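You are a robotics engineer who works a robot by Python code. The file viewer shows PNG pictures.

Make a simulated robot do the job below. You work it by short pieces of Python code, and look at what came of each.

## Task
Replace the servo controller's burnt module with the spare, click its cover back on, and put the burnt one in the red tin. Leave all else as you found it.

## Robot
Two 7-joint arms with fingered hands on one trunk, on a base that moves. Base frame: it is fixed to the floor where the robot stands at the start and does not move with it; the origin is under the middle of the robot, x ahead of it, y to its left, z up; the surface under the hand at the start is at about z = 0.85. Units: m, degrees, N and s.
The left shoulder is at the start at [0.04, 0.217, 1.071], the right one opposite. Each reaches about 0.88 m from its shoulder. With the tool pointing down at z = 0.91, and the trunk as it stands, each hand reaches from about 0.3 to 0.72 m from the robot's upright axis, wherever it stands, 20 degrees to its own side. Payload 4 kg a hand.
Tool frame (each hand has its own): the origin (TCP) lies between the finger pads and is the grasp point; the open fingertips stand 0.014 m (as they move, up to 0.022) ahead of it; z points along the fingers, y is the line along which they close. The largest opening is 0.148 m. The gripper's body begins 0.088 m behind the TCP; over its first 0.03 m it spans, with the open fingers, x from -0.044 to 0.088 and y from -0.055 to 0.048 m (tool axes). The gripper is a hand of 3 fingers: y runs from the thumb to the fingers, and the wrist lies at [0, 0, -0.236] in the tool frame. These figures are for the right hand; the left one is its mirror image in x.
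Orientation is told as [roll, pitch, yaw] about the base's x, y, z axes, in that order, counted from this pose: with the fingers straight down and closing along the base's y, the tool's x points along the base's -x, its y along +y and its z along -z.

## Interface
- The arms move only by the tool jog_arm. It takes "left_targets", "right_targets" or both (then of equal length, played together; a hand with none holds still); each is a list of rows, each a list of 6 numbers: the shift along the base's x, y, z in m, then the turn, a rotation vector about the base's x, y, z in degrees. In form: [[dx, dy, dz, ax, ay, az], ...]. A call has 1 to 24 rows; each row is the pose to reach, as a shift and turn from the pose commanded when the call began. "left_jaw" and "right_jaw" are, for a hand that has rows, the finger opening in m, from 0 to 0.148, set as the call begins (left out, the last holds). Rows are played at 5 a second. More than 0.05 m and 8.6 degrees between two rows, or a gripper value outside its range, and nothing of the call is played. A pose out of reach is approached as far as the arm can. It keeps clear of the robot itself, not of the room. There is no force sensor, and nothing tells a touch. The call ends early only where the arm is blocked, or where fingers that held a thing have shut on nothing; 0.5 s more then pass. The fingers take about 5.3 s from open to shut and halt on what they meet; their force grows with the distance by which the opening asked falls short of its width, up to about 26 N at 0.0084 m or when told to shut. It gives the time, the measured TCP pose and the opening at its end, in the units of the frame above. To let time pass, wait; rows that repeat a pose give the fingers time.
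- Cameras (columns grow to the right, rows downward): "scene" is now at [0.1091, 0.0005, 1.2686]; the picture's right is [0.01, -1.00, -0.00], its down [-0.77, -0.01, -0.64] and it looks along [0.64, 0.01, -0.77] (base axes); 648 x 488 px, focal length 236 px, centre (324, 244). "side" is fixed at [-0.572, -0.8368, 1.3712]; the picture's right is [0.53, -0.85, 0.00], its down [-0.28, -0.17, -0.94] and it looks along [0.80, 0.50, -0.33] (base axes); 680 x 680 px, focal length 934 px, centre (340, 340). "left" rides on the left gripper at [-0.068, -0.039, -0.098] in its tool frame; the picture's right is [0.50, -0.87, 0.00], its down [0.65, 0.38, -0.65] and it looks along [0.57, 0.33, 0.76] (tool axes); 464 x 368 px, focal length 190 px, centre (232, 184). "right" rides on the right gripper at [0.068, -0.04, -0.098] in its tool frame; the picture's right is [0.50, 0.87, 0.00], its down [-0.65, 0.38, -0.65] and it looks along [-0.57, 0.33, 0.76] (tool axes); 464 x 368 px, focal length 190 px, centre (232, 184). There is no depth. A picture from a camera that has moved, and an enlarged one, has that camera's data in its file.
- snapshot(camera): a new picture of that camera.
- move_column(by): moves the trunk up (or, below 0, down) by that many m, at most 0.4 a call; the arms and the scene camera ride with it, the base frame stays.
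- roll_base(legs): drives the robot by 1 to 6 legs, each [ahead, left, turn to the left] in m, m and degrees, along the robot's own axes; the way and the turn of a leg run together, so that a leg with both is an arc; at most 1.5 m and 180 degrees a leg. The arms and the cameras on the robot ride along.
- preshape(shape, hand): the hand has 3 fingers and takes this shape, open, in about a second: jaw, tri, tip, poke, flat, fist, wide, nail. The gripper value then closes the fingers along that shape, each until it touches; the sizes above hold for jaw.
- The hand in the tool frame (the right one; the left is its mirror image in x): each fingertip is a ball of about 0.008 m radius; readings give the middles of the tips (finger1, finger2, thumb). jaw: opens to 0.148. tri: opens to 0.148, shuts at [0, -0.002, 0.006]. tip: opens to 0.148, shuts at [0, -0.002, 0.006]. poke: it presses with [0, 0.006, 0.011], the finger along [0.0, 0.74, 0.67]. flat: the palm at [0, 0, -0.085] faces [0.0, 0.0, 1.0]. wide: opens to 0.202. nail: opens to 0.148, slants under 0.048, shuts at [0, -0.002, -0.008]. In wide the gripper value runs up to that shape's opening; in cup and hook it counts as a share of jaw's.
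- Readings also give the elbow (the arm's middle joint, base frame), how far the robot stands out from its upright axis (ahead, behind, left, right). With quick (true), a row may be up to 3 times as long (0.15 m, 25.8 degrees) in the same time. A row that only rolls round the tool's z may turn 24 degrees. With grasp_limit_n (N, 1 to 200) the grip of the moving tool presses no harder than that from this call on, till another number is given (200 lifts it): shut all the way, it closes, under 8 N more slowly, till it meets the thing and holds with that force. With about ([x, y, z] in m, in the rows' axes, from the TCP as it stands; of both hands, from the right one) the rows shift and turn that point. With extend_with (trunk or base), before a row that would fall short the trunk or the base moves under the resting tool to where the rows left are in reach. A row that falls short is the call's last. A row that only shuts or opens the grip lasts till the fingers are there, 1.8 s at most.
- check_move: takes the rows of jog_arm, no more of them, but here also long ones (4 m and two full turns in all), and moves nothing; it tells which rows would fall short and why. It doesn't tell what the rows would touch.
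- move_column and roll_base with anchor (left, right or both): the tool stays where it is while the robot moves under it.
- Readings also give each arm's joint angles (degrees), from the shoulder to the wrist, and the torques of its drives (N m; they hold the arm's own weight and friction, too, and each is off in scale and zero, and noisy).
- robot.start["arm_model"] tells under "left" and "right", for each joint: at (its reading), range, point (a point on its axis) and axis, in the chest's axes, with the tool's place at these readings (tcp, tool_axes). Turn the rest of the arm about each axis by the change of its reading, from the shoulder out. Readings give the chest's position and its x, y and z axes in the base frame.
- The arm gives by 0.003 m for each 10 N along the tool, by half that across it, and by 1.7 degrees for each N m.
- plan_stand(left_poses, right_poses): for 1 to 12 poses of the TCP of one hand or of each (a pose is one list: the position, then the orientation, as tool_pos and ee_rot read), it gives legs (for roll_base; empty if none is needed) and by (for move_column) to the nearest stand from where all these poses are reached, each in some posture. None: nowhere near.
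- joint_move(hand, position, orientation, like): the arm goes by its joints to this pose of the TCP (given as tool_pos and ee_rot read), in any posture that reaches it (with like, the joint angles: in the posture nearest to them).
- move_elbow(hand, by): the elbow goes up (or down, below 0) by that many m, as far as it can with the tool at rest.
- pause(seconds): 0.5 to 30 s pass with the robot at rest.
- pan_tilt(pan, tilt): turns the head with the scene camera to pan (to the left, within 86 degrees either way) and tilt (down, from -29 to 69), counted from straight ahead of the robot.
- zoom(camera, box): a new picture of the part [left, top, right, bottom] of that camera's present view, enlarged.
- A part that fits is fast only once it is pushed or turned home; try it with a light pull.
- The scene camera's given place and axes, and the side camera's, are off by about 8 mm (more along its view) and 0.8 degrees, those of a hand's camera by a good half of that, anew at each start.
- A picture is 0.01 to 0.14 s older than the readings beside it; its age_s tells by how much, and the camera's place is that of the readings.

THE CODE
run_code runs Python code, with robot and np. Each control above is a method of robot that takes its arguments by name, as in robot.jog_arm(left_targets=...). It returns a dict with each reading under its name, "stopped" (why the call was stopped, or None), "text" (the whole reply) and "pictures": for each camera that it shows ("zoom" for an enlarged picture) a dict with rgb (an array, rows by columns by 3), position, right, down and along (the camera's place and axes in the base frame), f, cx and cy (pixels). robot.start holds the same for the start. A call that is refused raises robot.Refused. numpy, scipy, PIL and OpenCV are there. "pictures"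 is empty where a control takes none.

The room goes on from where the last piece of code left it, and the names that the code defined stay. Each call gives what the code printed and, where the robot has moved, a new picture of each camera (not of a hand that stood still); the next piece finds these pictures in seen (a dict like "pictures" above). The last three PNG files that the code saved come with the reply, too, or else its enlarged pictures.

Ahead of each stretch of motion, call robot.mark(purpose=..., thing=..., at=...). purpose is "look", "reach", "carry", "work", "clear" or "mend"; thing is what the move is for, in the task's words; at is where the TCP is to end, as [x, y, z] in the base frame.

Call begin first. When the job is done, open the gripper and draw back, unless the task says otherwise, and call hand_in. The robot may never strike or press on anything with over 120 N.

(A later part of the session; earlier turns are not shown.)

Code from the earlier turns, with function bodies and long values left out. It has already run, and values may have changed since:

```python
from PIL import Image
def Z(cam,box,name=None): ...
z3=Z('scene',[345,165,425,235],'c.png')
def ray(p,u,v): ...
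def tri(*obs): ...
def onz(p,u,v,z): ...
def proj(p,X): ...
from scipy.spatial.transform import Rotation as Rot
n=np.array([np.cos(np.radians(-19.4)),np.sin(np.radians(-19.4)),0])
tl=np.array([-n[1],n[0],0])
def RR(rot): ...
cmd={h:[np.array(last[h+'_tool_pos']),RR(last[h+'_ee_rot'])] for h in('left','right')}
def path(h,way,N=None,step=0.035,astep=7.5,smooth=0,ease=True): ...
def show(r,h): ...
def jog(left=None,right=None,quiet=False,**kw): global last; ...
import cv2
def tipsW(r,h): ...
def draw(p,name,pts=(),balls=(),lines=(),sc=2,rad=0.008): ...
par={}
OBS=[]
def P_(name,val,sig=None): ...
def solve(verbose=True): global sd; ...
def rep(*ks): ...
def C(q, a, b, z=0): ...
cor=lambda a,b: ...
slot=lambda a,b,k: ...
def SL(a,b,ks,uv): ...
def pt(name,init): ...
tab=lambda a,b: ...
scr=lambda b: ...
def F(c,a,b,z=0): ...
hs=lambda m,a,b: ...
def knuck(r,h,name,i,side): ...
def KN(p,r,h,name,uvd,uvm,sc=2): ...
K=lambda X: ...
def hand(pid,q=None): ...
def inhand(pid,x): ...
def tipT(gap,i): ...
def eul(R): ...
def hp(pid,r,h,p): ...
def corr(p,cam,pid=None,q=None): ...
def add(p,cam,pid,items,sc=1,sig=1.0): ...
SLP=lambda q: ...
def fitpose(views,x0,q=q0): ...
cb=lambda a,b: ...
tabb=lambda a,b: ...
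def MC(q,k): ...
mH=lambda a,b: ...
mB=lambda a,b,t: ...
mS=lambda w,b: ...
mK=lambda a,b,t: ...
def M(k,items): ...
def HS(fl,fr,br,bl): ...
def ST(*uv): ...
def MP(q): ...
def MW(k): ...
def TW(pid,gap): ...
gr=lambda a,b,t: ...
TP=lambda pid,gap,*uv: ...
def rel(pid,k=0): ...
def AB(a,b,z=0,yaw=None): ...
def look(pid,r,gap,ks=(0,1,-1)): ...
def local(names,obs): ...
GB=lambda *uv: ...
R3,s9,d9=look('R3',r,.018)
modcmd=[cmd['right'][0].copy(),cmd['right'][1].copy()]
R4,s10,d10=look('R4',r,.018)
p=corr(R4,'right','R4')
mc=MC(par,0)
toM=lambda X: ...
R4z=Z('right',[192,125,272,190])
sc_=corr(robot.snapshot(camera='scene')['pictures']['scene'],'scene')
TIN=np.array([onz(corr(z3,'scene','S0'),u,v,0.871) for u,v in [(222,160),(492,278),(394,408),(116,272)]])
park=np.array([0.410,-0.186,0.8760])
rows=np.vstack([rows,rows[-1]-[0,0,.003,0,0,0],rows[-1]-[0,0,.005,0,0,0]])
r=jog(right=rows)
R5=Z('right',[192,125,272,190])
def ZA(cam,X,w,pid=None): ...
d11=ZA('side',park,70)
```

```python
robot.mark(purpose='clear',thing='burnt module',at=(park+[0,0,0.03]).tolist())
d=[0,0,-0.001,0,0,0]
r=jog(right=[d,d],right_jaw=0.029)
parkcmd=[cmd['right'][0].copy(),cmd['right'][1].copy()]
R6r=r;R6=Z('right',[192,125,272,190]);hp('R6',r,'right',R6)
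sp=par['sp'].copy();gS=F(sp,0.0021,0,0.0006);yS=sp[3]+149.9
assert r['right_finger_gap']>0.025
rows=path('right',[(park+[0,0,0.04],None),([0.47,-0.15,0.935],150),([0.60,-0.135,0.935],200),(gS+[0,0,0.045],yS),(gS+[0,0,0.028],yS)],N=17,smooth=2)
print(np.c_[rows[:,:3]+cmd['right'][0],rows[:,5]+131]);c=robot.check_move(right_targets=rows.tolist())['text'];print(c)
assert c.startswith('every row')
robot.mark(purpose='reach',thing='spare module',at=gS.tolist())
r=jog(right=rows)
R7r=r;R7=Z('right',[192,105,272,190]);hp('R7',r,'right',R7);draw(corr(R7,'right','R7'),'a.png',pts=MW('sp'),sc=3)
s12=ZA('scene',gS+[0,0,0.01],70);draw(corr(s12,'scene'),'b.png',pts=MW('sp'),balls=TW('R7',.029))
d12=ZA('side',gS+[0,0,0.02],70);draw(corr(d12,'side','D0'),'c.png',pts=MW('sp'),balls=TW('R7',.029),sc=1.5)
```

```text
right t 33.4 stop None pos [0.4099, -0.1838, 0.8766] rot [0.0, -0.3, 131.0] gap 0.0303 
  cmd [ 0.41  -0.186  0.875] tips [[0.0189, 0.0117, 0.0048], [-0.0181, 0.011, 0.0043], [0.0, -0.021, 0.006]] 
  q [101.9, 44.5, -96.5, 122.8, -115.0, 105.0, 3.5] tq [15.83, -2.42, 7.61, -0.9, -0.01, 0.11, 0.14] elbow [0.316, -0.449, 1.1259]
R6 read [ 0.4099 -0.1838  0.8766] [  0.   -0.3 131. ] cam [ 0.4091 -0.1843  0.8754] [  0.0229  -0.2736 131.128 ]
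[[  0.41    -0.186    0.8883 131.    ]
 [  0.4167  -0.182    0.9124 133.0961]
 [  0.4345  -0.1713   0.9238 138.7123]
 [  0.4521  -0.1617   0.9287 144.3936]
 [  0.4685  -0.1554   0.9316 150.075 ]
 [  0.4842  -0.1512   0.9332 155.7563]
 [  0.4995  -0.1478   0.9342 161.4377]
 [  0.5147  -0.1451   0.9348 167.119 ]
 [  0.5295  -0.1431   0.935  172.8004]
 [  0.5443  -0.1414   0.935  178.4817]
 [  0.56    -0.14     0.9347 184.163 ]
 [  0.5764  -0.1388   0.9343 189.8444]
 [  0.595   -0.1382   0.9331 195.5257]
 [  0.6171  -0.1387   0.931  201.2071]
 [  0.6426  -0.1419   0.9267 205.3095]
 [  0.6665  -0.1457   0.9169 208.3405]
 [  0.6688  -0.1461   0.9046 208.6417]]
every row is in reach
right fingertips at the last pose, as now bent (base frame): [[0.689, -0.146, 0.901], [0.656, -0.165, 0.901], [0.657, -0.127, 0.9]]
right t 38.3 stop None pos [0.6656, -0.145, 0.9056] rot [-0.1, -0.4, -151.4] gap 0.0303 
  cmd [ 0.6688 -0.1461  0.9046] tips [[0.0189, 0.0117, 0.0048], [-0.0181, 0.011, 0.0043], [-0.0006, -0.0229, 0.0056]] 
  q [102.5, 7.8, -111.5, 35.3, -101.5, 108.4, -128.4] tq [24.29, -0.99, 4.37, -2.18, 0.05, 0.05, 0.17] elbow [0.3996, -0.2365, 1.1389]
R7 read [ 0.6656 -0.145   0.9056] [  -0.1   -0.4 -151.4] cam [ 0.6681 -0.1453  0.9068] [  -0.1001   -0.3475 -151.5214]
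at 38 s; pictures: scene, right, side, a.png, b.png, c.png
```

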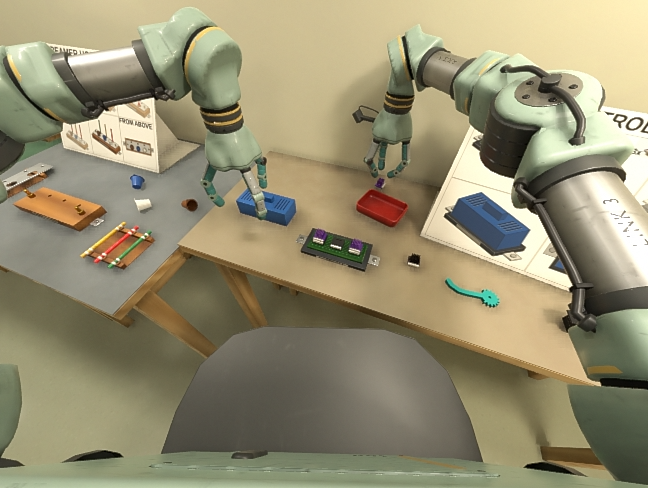

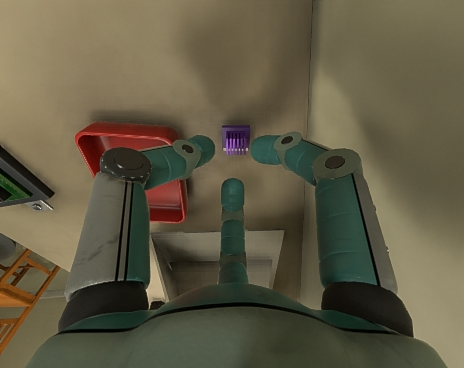

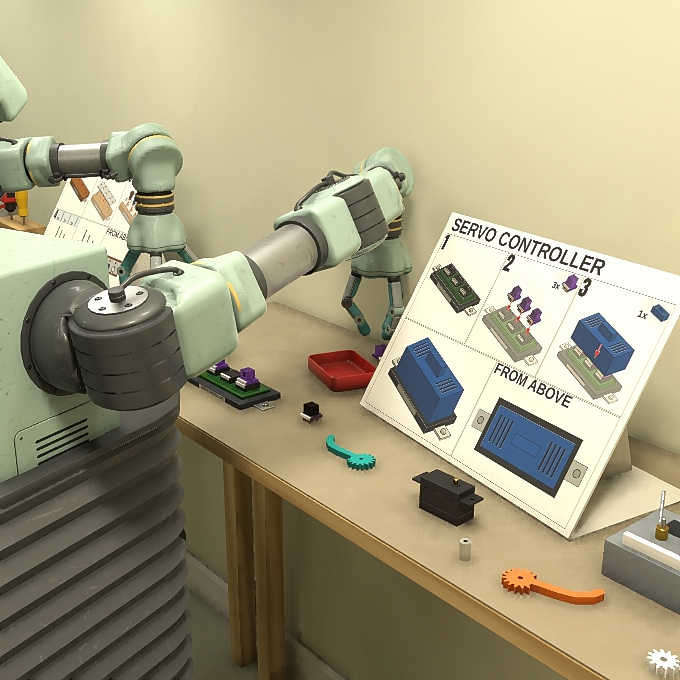

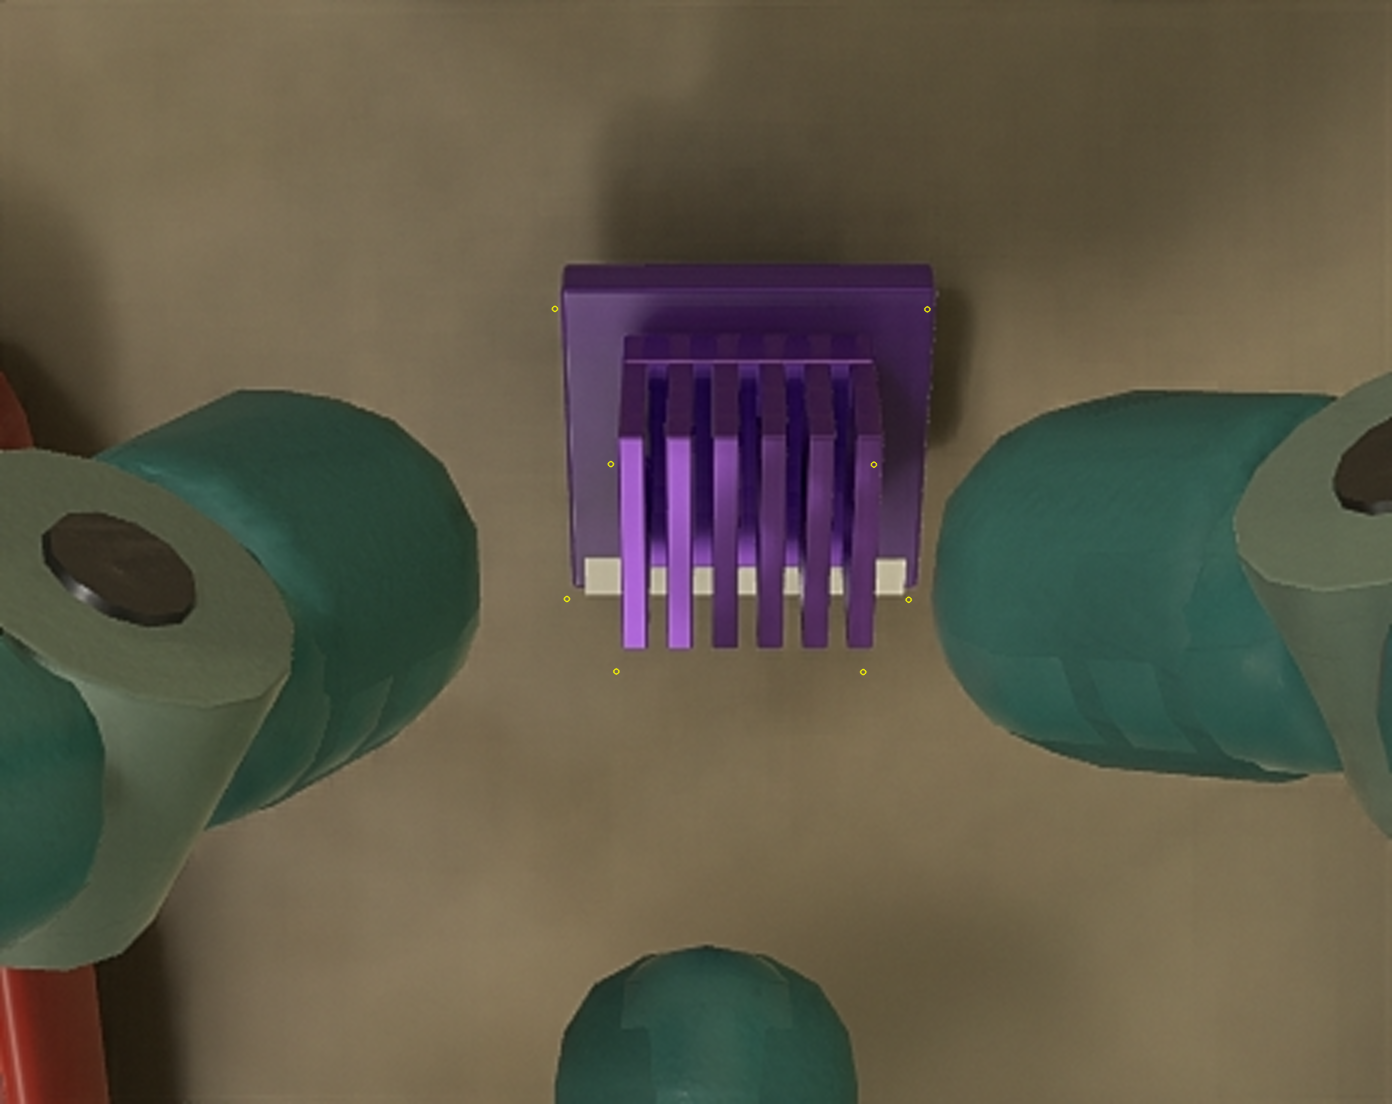

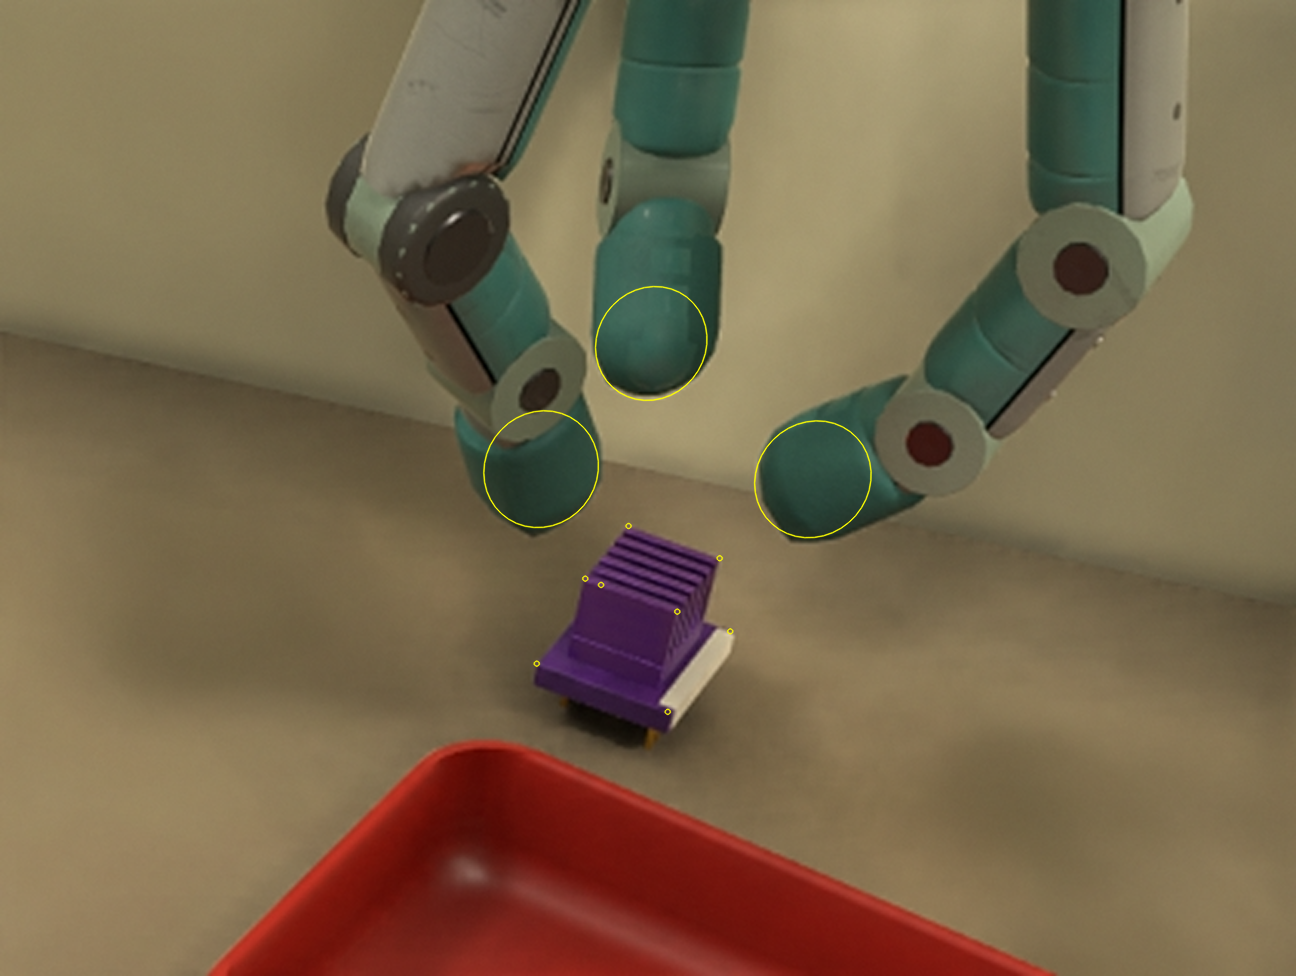

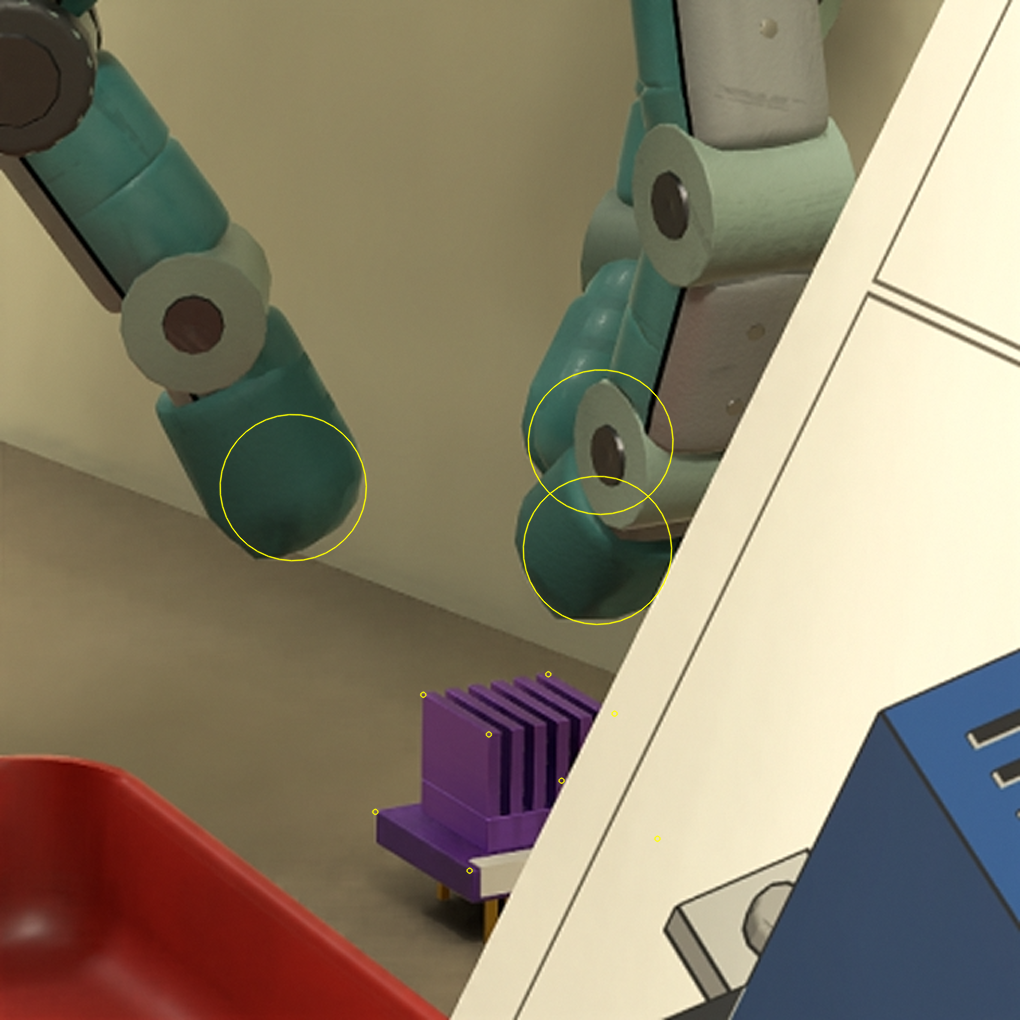

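```python
add(R7,'right','R7',M('sp',HS((623,647),(872,647),(883,436),(619,435))+ST((584,558),(907,560),(585,594),(905,595))+[(mB(1,1,0),(564,265)),(mB(1,-1,0),(932,265)),(mB(1,1,1),(561,290)),(mB(1,-1,1),(937,290))]),3,0.8)
add(s12,'scene','S12',M('sp',HS((677,613),(721,560),(631,527),(586,581))+TP('R7',.029,(655,338),(814,481),(541,470))),2,1.5)
add(d12,'side','D0',TP('R7',.029,None,(592,546),(288,484)),1.5,3)
solve();rep('cov','mod','hs','brd','str','sp','tz','cam_right')
print(hand('R7')[0],rel('R7','sp'),rel('R3'),rel('R2'))
```

```text
[('L1', 0.6, 1.0), ('L1', 0.5, 0.9), ('S1', 1.0, 2.8), ('R0', 0.8, 1.8), ('L0', 1.1, 3.1), ('D0', 2.7, 5.5), ('S0', 1.6, 2.9), ('S0', 14.5, 30.3), ('D0', 28.5, 51.5), ('R0', 14.4, 22.9), ('L1', 4.4, 7.5), ('S1', 3.5, 5.5), ('L2', 0.3, 0.7), ('S2', 1.3, 2.9), ('S2', 2.3, 4.1), ('D0', 1.6, 2.6), ('S2', 1.3, 2.4), ('D0', 2.0, 3.7), ('S5', 0.9, 3.4), ('D0', 2.3, 6.6), ('R0b', 1.3, 2.6), ('R1', 0.5, 1.0), ('R1', 3.7, 6.6), ('S7', 2.2, 6.7), ('L7', 1.5, 3.6), ('R0b', 2.1, 3.1), ('D0', 1.6, 2.4), ('R2', 0.6, 1.4), ('R3', 0.5, 1.1), ('R4', 0.8, 2.1), ('R7', 19.2, 34.9), ('S12', 651.9, 1409.1), ('D0', 27.5, 36.9)]
cov [  0.4403  -0.0241   0.8997 -19.6617] +- [0.0004 0.0005 0.0006 0.179 ]
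mod [ 0.0006 -0.     -0.0066  0.0433] +- [0.0001 0.0001 0.0002 0.0005]
hs [0.0079 0.0085] +- [0.0001 0.0001]
brd [ 0.0111  0.0128 -0.0154 -0.02  ] +- [0.0002 0.0002 0.0003 0.0003]
str [-0.0125 -0.0095  0.012  -0.0146 -0.0185] +- [0.0002 0.0002 0.0001 0.0002 0.0003]
sp [   0.7079   -0.1582    0.8556 -345.7056] +- [0.0037 0.002  0.0018 3.269 ]
tz [0.8439] +- [0.001]
cam_right [-0.0002  0.0053 -0.0167 -0.4454 -0.4613  0.8826] +- [0.0006 0.0007 0.0017 0.1916 0.1637 0.1715]
[ 0.7006 -0.1614  0.8731] (array([-7.8401, -1.3476, 17.5161]), array([  0.1225,  -0.0329, 166.5363])) (array([ 1.2362, -0.9732, -0.7867]), array([  0.0275,  -0.2696, 150.9447])) (array([ 0.0053, -1.5784, -0.176 ]), array([ -0.0183,  -0.3276, 150.9908]))
at 38 s; pictures: none, as the robot has not moved
```

```python
del OBS[-2]
add(s12,'scene','S12',M('sp',HS((677,613),(721,560),(631,527),(586,581)))+TP('R7',.029,(655,338),(814,481),(541,470)),2,1.5)
par['sp']=sp.copy()
for k in par:
    if k.startswith('n_'): par[k]=np.zeros(6)
solve(False);solve();rep('cov','mod','hs','brd','str','sp','tz','cam_right')
print(hand('R7')[0],rel('R7','sp'),rel('R3'),rel('R2'))
```

```text
[('L1', 0.5, 1.0), ('L1', 0.3, 0.6), ('S1', 0.3, 1.2), ('R0', 0.6, 1.7), ('L0', 0.5, 1.2), ('D0', 0.5, 1.3), ('S0', 0.6, 1.5), ('S0', 0.3, 0.4), ('D0', 0.5, 0.8), ('R0', 0.4, 1.0), ('L1', 0.9, 1.8), ('S1', 0.8, 1.4), ('L2', 0.3, 0.8), ('S2', 0.5, 1.1), ('S2', 0.6, 1.0), ('D0', 0.4, 0.6), ('S2', 0.6, 1.0), ('D0', 0.9, 1.4), ('S5', 0.6, 1.6), ('D0', 1.0, 4.2), ('R0b', 0.9, 2.4), ('R1', 0.4, 0.9), ('R1', 1.1, 1.5), ('S7', 0.6, 1.2), ('L7', 0.4, 0.9), ('R0b', 0.7, 0.9), ('D0', 0.5, 0.9), ('R2', 0.5, 0.9), ('R3', 0.4, 0.8), ('R4', 0.5, 1.3), ('R7', 0.6, 1.6), ('D0', 0.5, 0.6), ('S12', 0.7, 1.5)]
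cov [  0.4399  -0.0248   0.9011 -18.7915] +- [0.0003 0.0003 0.0004 0.1016]
mod [ 0.0003 -0.0001 -0.0065  0.0398] +- [0.0001 0.0001 0.0002 0.0001]
hs [0.0074 0.0079] +- [0. 0.]
brd [ 0.0105  0.0119 -0.014  -0.0179] +- [0.0001 0.0001 0.0001 0.0001]
str [-0.0114 -0.0088  0.0111 -0.0136 -0.0174] +- [0.0001 0.0001 0.     0.0001 0.0001]
sp [ 0.6683 -0.1477  0.8752 58.829 ] +- [0.0006 0.0005 0.0005 0.2454]
tz [0.8507] +- [0.0005]
cam_right [-0.0006  0.0054 -0.0032 -0.0168  0.142  -0.2289] +- [0.0003 0.0004 0.0004 0.1231 0.1068 0.101 ]
[ 0.6665 -0.1452  0.9064] (array([ 1.2092,  2.8628, 31.2146]), array([  -0.0917,   -0.2945, -210.3135])) (array([ 2.3265, -0.3122,  0.7059]), array([  0.074 ,  -0.2034, 149.7674])) (array([ 1.1838, -0.7551,  1.2249]), array([  0.0666,  -0.2484, 149.8173]))
at 38 s; pictures: none, as the robot has not moved
```

```python
ys=par['sp'][3]
rows=[list(AB(*x,yaw=ys))+[0,0,0] for x in [(0.6,-1.5,-6),(1.2,-3.1,-15),(1.2,-3.1,-23),(1.2,-3.1,-28),(1.2,-3.1,-30.5)]]
r=jog(right=rows)
def lookS(pid,r):
    p=Z('right',[192,125,272,190]);hp(pid,r,'right',p);draw(corr(p,'right',pid),'a.png',sc=2)
    s=ZA('scene',hand(pid)[0],70);draw(s,'b.png',sc=1.5)
    d=ZA('side',hand(pid)[0],70);draw(d,'c.png',sc=1.5);return p,s,d
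R8r=r;R8,s13,d13=lookS('R8',r)
```

```text
right t 39.6 stop None pos [0.6719, -0.1457, 0.876] rot [-0.1, -0.4, -151.5] gap 0.0303 
  cmd [ 0.6721 -0.1467  0.8741] tips [[0.0189, 0.0117, 0.0048], [-0.0181, 0.011, 0.0043], [-0.0006, -0.0229, 0.0056]] 
  q [99.5, 7.5, -111.1, 34.5, -101.5, 105.3, -127.1] tq [23.49, -0.92, 4.3, -2.07, -0.01, 0.07, 0.15] elbow [0.4059, -0.235, 1.1191]
R8 read [ 0.6719 -0.1457  0.876 ] [  -0.1   -0.4 -151.5] cam [ 0.6716 -0.1457  0.8749] [  -0.2526   -0.4028 -151.4397]
at 40 s; pictures: scene, right, side, a.png, b.png, c.png
```

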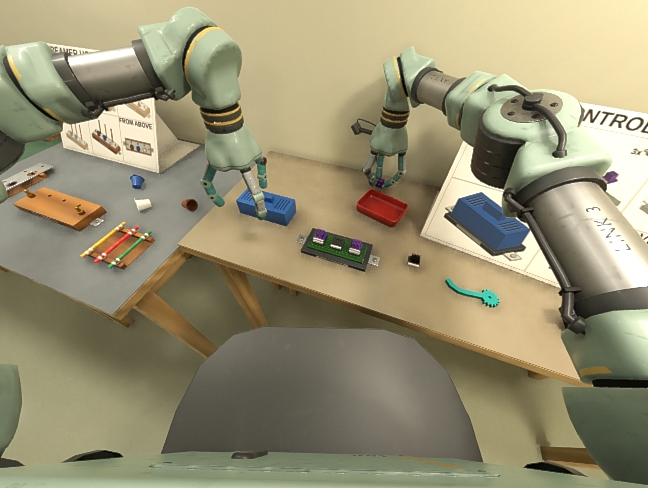

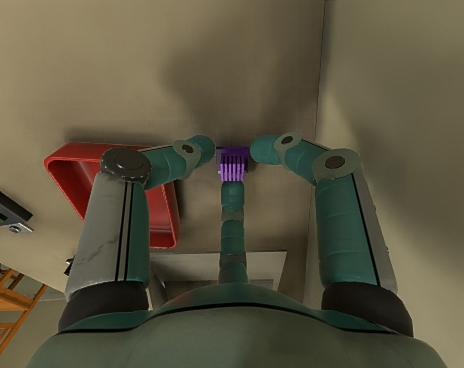

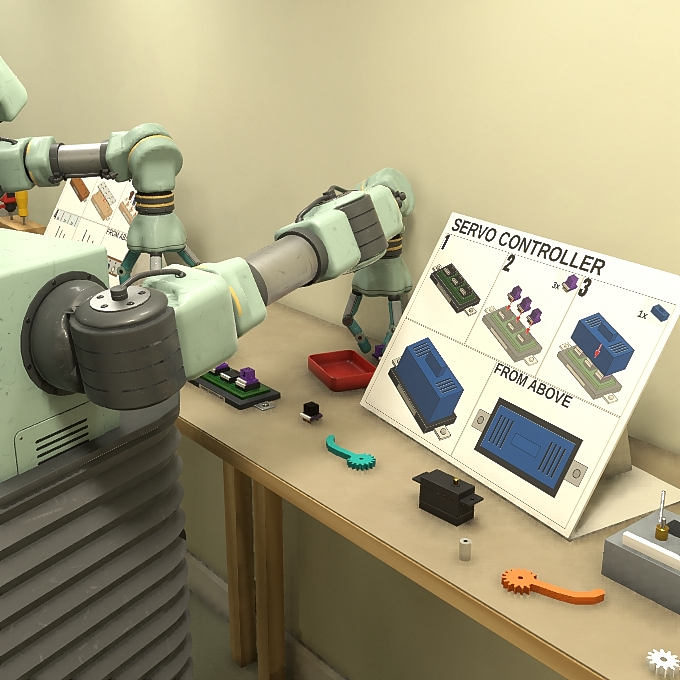

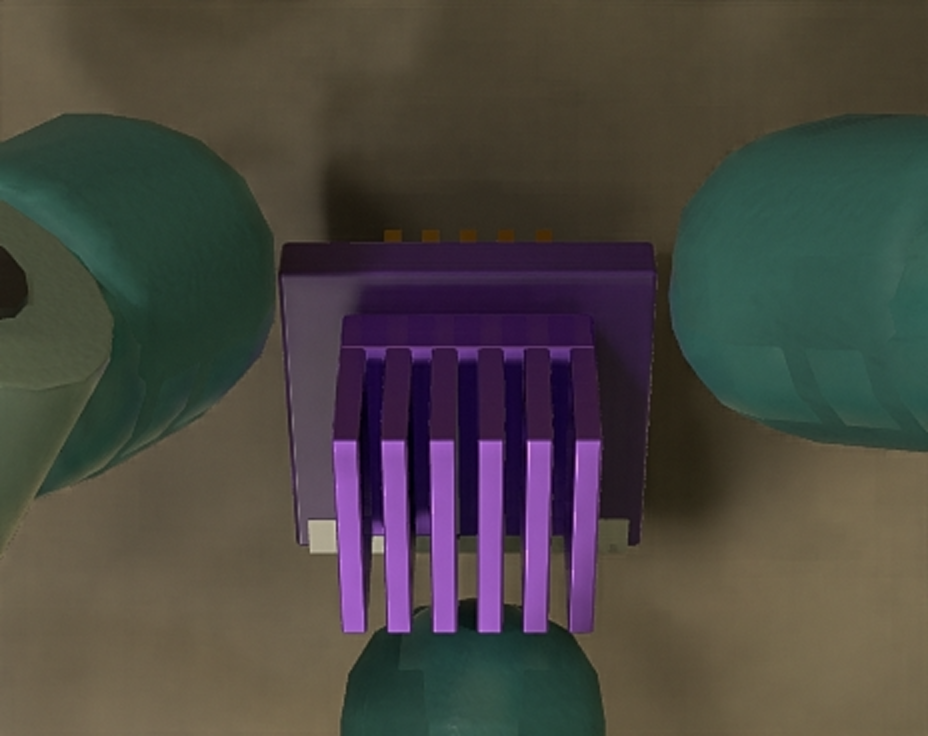

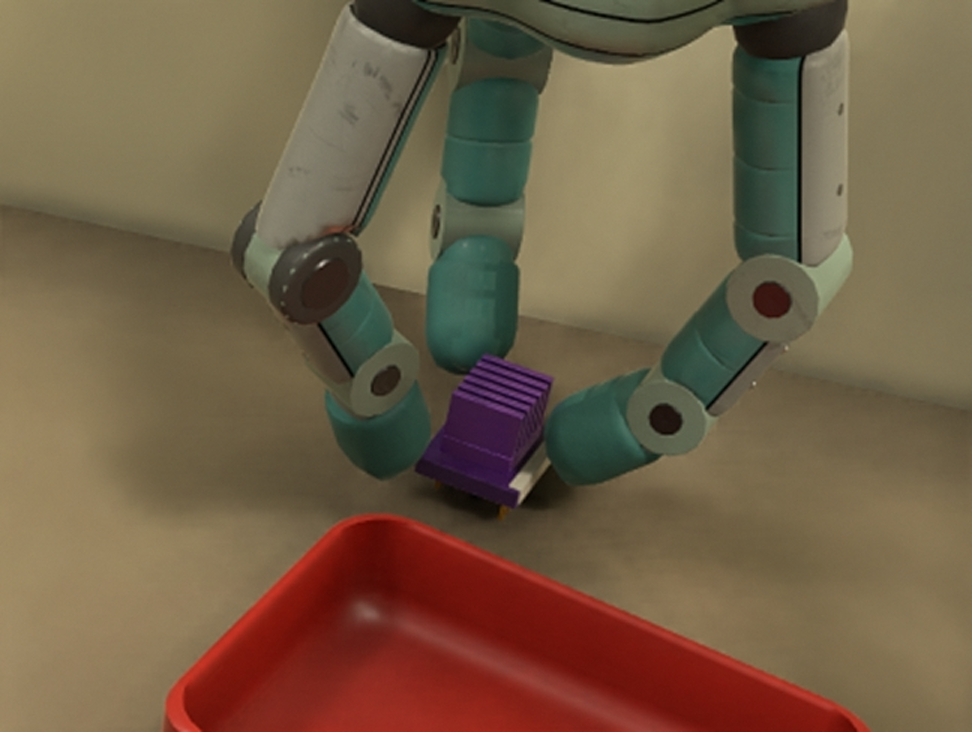

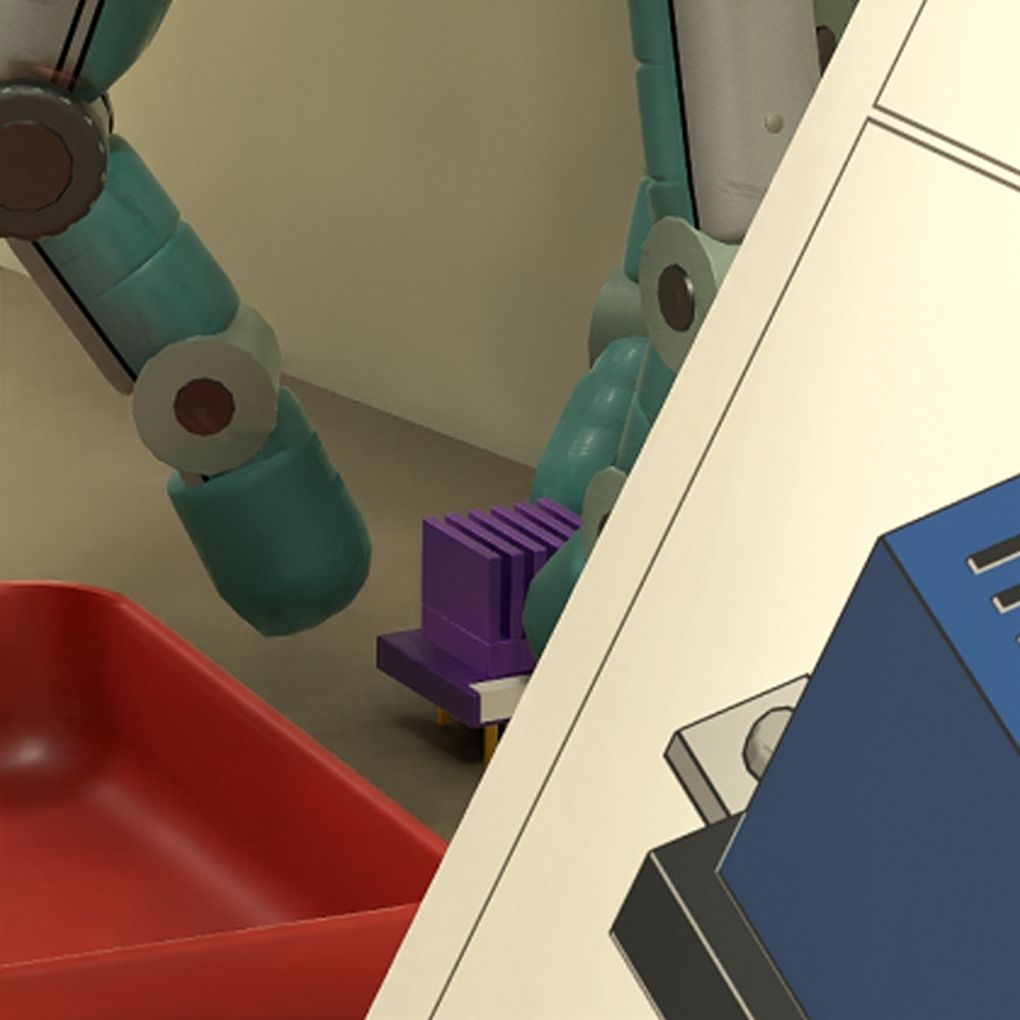

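```python
add(R8,'right','R8',M('sp',HS((342,632),(593,632),(601,440),(333,440))+ST((308,519),(629,520),(309,553),(627,553))+[(mB(1,1,0),(282,242)),(mB(1,-1,0),(653,242)),(mB(1,1,1),(278,273)),(mB(1,-1,1),(657,273))]),2,0.8)
local(['n_R8'],OBS[-1:]);e=rel('R8','sp')[0];print(e)
c=np.clip(np.array([2.3,-0.1,0.7])-e,-1.3,1.3);print(c)
d=list(AB(*c,yaw=ys))+[0,0,0]
r=jog(right=[d,d,d],right_jaw=0.0,grasp_limit_n=14)
R9r=r;R9,s14,d14=lookS('R9',r)
```

```text
rms 0.76 max 2.0 sd [0.0001 0.0001 0.0002 0.1046 0.1025 0.0911]
[ 3.6559 -0.1455  0.6476]
[-1.3     0.0455  0.0524]
right t 40.8 stop None pos [0.6698, -0.1466, 0.8747] rot [-0.1, -0.4, -151.5] gap 0.0162 
  cmd [ 0.6714 -0.1478  0.8741] tips [[0.0131, 0.0084, 0.0056], [-0.0133, 0.0069, 0.0049], [-0.0004, -0.0129, 0.0052]] 
  q [99.7, 8.1, -111.0, 35.7, -101.5, 105.0, -126.4] tq [24.36, -0.89, 4.08, -2.15, 0.04, 0.15, 0.15] elbow [0.401, -0.2399, 1.1181]
R9 read [ 0.6698 -0.1466  0.8747] [  -0.1   -0.4 -151.5] cam [ 0.6707 -0.1471  0.8763] [  -0.1164   -0.425  -151.5027]
at 41 s; pictures: scene, right, side, a.png, b.png, c.png
```

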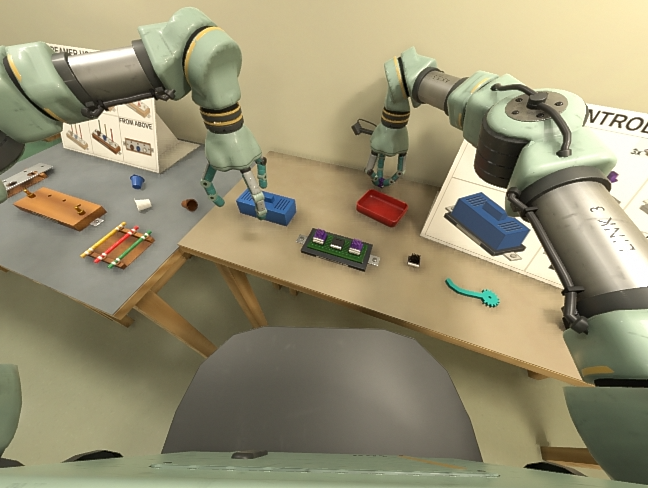

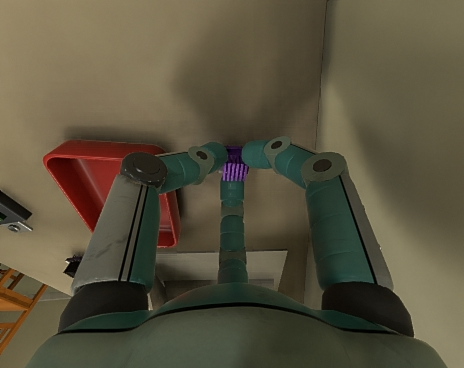

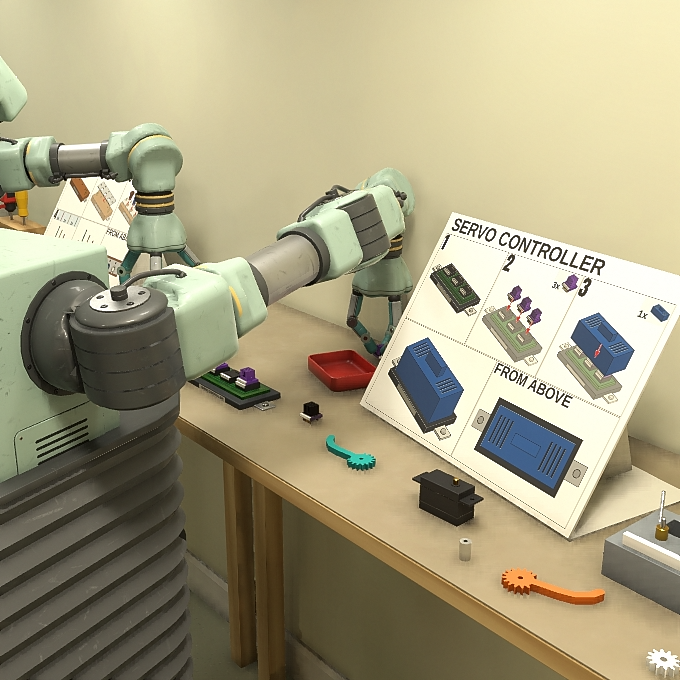

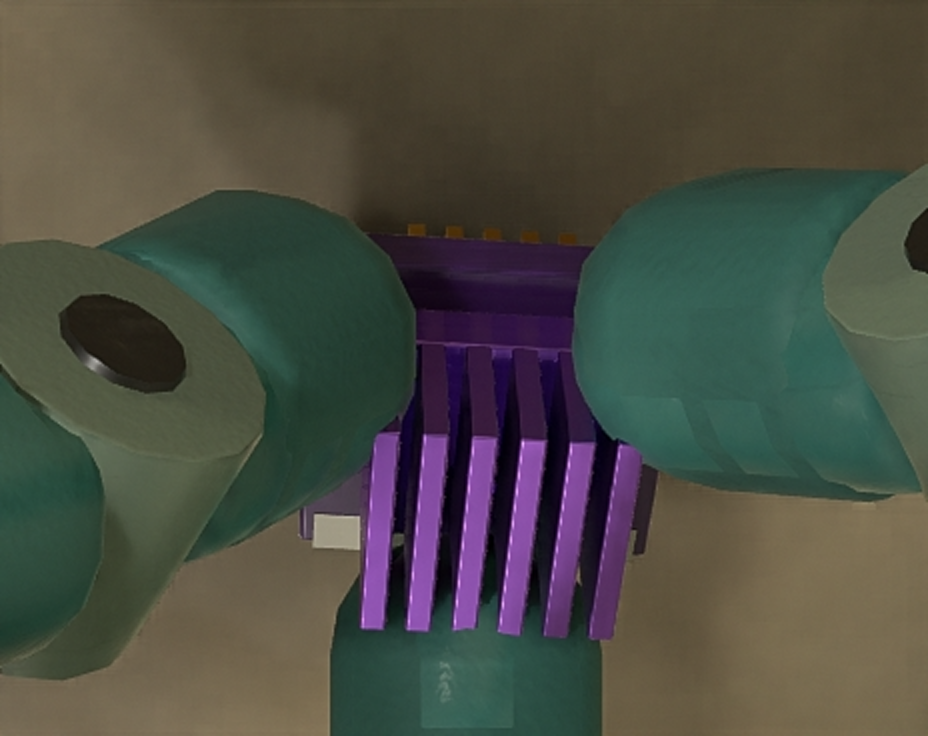

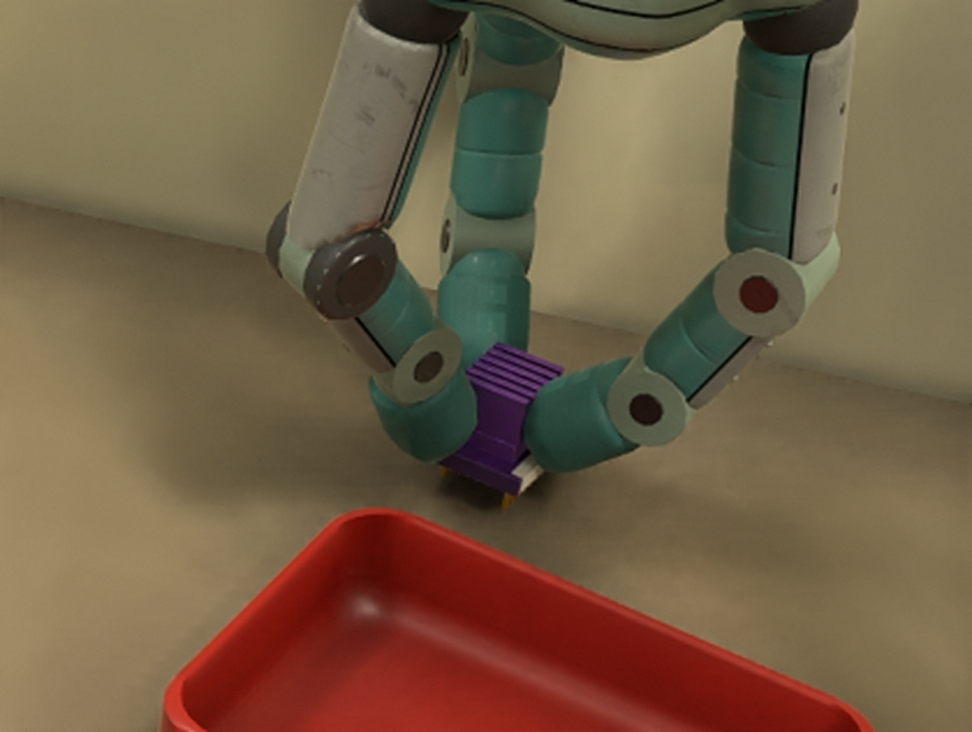

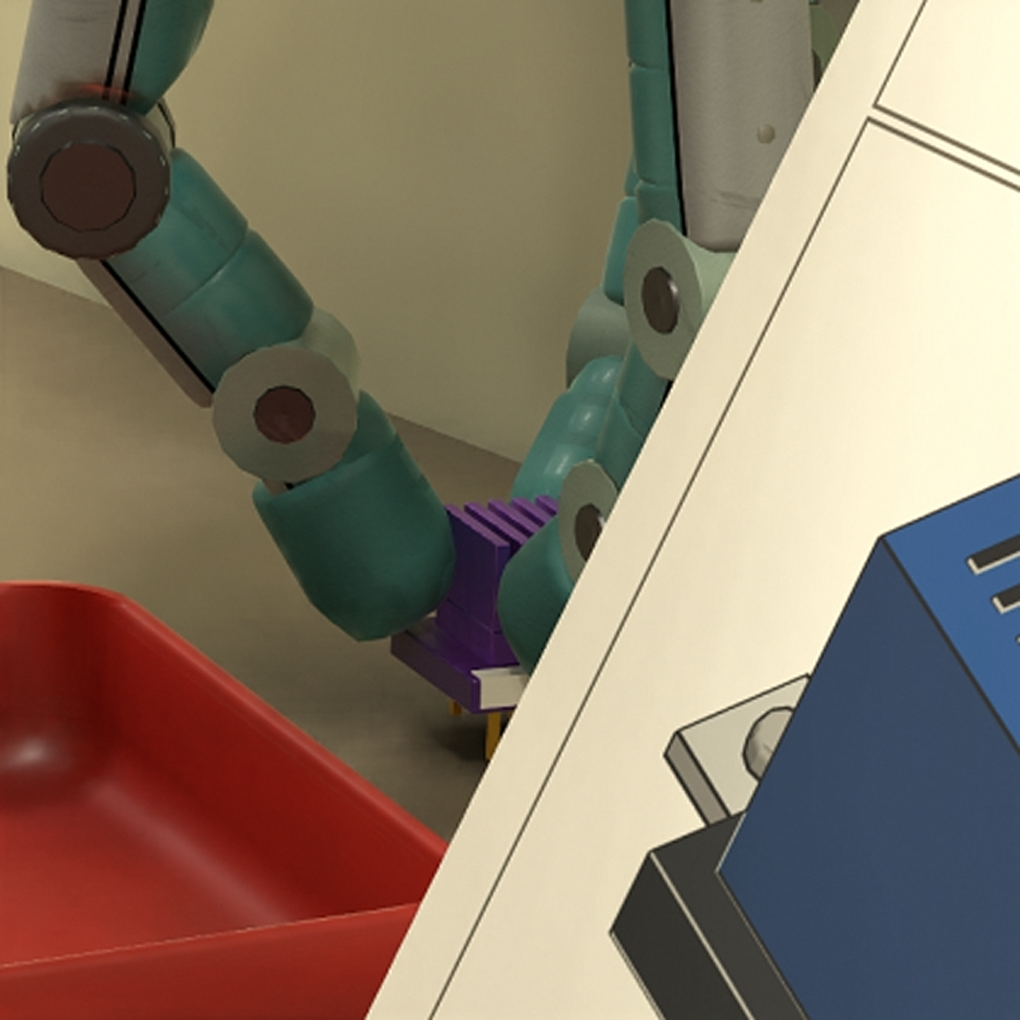

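```python
p=corr(R8,'right','R8');spc=par['sp']
PIN=[Rot.from_euler('z',-spc[3],degrees=True).apply(onz(p,(u+.5)/2,(v+.5)/2,par['tz'][0])-spc[:3]) for u,v in[(393,230),(544,229)]];print(PIN)
def inh(p,pid,items,sc,yaw,extra=()):
    o,R=hand(pid);x,e=fitpose([(corr(p,'right',pid),items,sc)]+list(extra),np.r_[o,0,0,yaw],par)
    Rm=Rot.from_euler('xyz',x[3:],degrees=True).as_matrix();print('module',x,'rms',round(e,2),'in tool',R.T@(x[:3]-o)*1000)
    return R.T@(x[:3]-o),R.T@Rm
t8=inh(R8,'R8',HS((342,632),(593,632),(601,440),(333,440))+ST((308,519),None,(309,553))+[(PIN[0],(393,230)),(PIN[1],(544,229)),(mB(-1,1,1),(297,545)),(mB(-1,-1,1),(640,545))],2,59)
t4=inh(R4z,'R4',HS((351,614),(604,612),None,None)+ST((310,502),(633,500),(311,535),(631,533))+[(PIN[0],(394,208)),(PIN[1],(546,206)),(mB(-1,1,1),(299,528)),(mB(-1,-1,1),(644,525))],2,-19)
t9=inh(R9,'R9',HS((361,628),(612,639),(643,443),(376,431))+ST((313,514),None,(313,548))+[(PIN[0],(416,224)),(PIN[1],(568,233)),(mB(-1,1,1),(301,539)),(mB(-1,-1,1),(644,555))],2,59)
def seatpose(t):
    mc=MC(par,0);R=Rot.from_euler('z',mc[3],degrees=True).as_matrix()@t[1].T;return mc[:3]-R@t[0],R
for t in(t4,t9): o,R=seatpose(t);print(o,eul(R))
print(modcmd[0],eul(modcmd[1]),hand('R3')[0])
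```

```text
[array([ 0.0075,  0.0051, -0.0245]), array([ 0.0076, -0.0051, -0.0245])]
Traceback (most recent call last):
  File "code37", line 8, in <module>
    t8=inh(R8,'R8',HS((342,632),(593,632),(601,440),(333,440))+ST((308,519),None,(309,553))+[(PIN[0],(393,230)),(PIN[1],(544,229)),(mB(-1,1,1),(297,545)),(mB(-1,-1,1),(640,545))],2,59)
  File "code37", line 5, in inh
    o,R=hand(pid);x,e=fitpose([(corr(p,'right',pid),items,sc)]+list(extra),np.r_[o,0,0,yaw],par)
                      ~~~~~~~^^^^^^^^^^^^^^^^^^^^^^^^^^^^^^^^^^^^^^^^^^^^^^^^^^^^^^^^^^^^^^^^^^^
  File "code18", line 4, in fitpose
    V=[(p,np.array([f(q) if callable(f) else f for f,_ in it]),(np.array([u for _,u in it],float)+0.5)/sc) for p,it,sc in views]
                                                                ~~~~~~~~^^^^^^^^^^^^^^^^^^^^^^^^^
ValueError: setting an array element with a sequence. The requested array has an inhomogeneous shape after 1 dimensions. The detected shape was (11,) + inhomogeneous part.
at 41 s; pictures: none, as the robot has not moved
```

```python
def inh(p,pid,items,sc,yaw,extra=()):
    items=[i for i in items if i[1] is not None]
    o,R=hand(pid);x,e=fitpose([(corr(p,'right',pid),items,sc)]+list(extra),np.r_[o,0,0,yaw],par)
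    Rm=Rot.from_euler('xyz',x[3:],degrees=True).as_matrix();print('module',x,'rms',round(e,2),'in tool',R.T@(x[:3]-o)*1000)
    return R.T@(x[:3]-o),R.T@Rm
t8=inh(R8,'R8',HS((342,632),(593,632),(601,440),(333,440))+ST((308,519),None,(309,553))+[(PIN[0],(393,230)),(PIN[1],(544,229)),(mB(-1,1,1),(297,545)),(mB(-1,-1,1),(640,545))],2,59)
t4=inh(R4z,'R4',HS((351,614),(604,612),None,None)+ST((310,502),(633,500),(311,535),(631,533))+[(PIN[0],(394,208)),(PIN[1],(546,206)),(mB(-1,1,1),(299,528)),(mB(-1,-1,1),(644,525))],2,-19)
t9=inh(R9,'R9',HS((361,628),(612,639),(643,443),(376,431))+ST((313,514),None,(313,548))+[(PIN[0],(416,224)),(PIN[1],(568,233)),(mB(-1,1,1),(301,539)),(mB(-1,-1,1),(644,555))],2,59)
def seatpose(t):
    mc=MC(par,0);R=Rot.from_euler('z',mc[3],degrees=True).as_matrix()@t[1].T;return mc[:3]-R@t[0],R
for t in(t4,t9): o,R=seatpose(t);print(o,eul(R))
print(modcmd[0],eul(modcmd[1]),hand('R3')[0])
```

```text
module [ 0.6686 -0.1474  0.8757 -0.0906  0.832  58.8837] rms 1.05 in tool [-2.8582  1.5327  0.19  ]
module [  0.4409  -0.0258   0.9314   1.4631   1.106  -19.1962] rms 1.15 in tool [-0.9536  1.2614  0.1175]
module [ 0.6705 -0.1498  0.8763  2.1104  1.7966 53.9202] rms 1.09 in tool [-1.1811  2.7267 -0.8348]
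[ 0.4417 -0.0249  0.8947] [  0.7513   1.3984 131.3988]
[ 0.4429 -0.0239  0.8937] [  1.0277   2.1154 135.837 ]
[ 0.4444 -0.0262  0.8948] [  0.    0.  131.1] [ 0.4422 -0.0261  0.8953]
at 41 s; pictures: none, as the robot has not moved
```

```python
tg=modcmd[0]+[0.0002,0.0010,0];yT=135.6
c0=cmd['right'][0]
rows=path('right',[(c0+[0,0,0.035],None),([0.61,-0.12,0.94],195),(tg+[0.015,-0.008,0.05],yT),(tg+[0,0,0.04],yT),(tg+[0,0,0.014],yT)],N=17,smooth=2,step=0.025)
print(np.c_[rows[:,:3]+c0,rows[:,5]+208.6])
robot.mark(purpose='carry',thing='spare module',at=tg.tolist())
r=jog(right=rows)
def lookI(pid,r):
    p=Z('right',[142,60,322,230]);hp(pid,r,'right',p);z=Z('right',[192,115,272,190])
    s=Z('scene',[316,222,364,258]);d=Z('side',[210,358,250,394])
    draw(p,'a.png',sc=3);draw(z,'b.png',sc=2)
    im=np.hstack([cv2.resize(s['rgb'],(903,680),interpolation=cv2.INTER_CUBIC),d['rgb']]);Image.fromarray(im).save('c.png')
    return p,z,s,d
R10r=r;R10,R10z,s15,d15=lookI('R10',r)
```

```text
[[  0.6714  -0.1478   0.8845 208.6   ]
 [  0.6675  -0.146    0.9045 207.7323]
 [  0.6529  -0.1394   0.9176 204.4547]
 [  0.636   -0.1318   0.9269 200.6715]
 [  0.6181  -0.1228   0.9328 195.5336]
 [  0.6001  -0.1133   0.9365 189.5709]
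 [  0.5823  -0.1036   0.9393 183.3253]
 [  0.5656  -0.0942   0.9407 177.0797]
 [  0.5492  -0.0849   0.9419 170.8341]
 [  0.5334  -0.0757   0.9424 164.5884]
 [  0.5176  -0.0666   0.9429 158.3428]
 [  0.5013  -0.0572   0.9431 152.0972]
 [  0.4848  -0.0477   0.9432 145.8516]
 [  0.4674  -0.0378   0.9426 139.6059]
 [  0.4501  -0.0281   0.9383 135.4583]
 [  0.4446  -0.0252   0.9192 135.4583]
 [  0.4446  -0.0252   0.9088 135.4583]]
right t 45.6 stop None pos [0.4438, -0.0248, 0.9106] rot [-0.1, -0.3, 135.6] gap 0.0166 
  cmd [ 0.4446 -0.0252  0.9088] tips [[0.0139, 0.0083, 0.0048], [-0.0129, 0.0088, 0.0053], [-0.0004, -0.0129, 0.0052]] 
  q [103.8, 18.1, -93.5, 104.1, -110.7, 105.7, 6.4] tq [19.27, -1.21, 7.75, -1.67, 0.04, 0.11, 0.11] elbow [0.3873, -0.2999, 1.1553]
R10 read [ 0.4438 -0.0248  0.9106] [ -0.1  -0.3 135.6] cam [ 0.4444 -0.025   0.9113] [ -0.1651  -0.288  135.473 ]
at 46 s; pictures: scene, right, side, a.png, b.png, c.png
```

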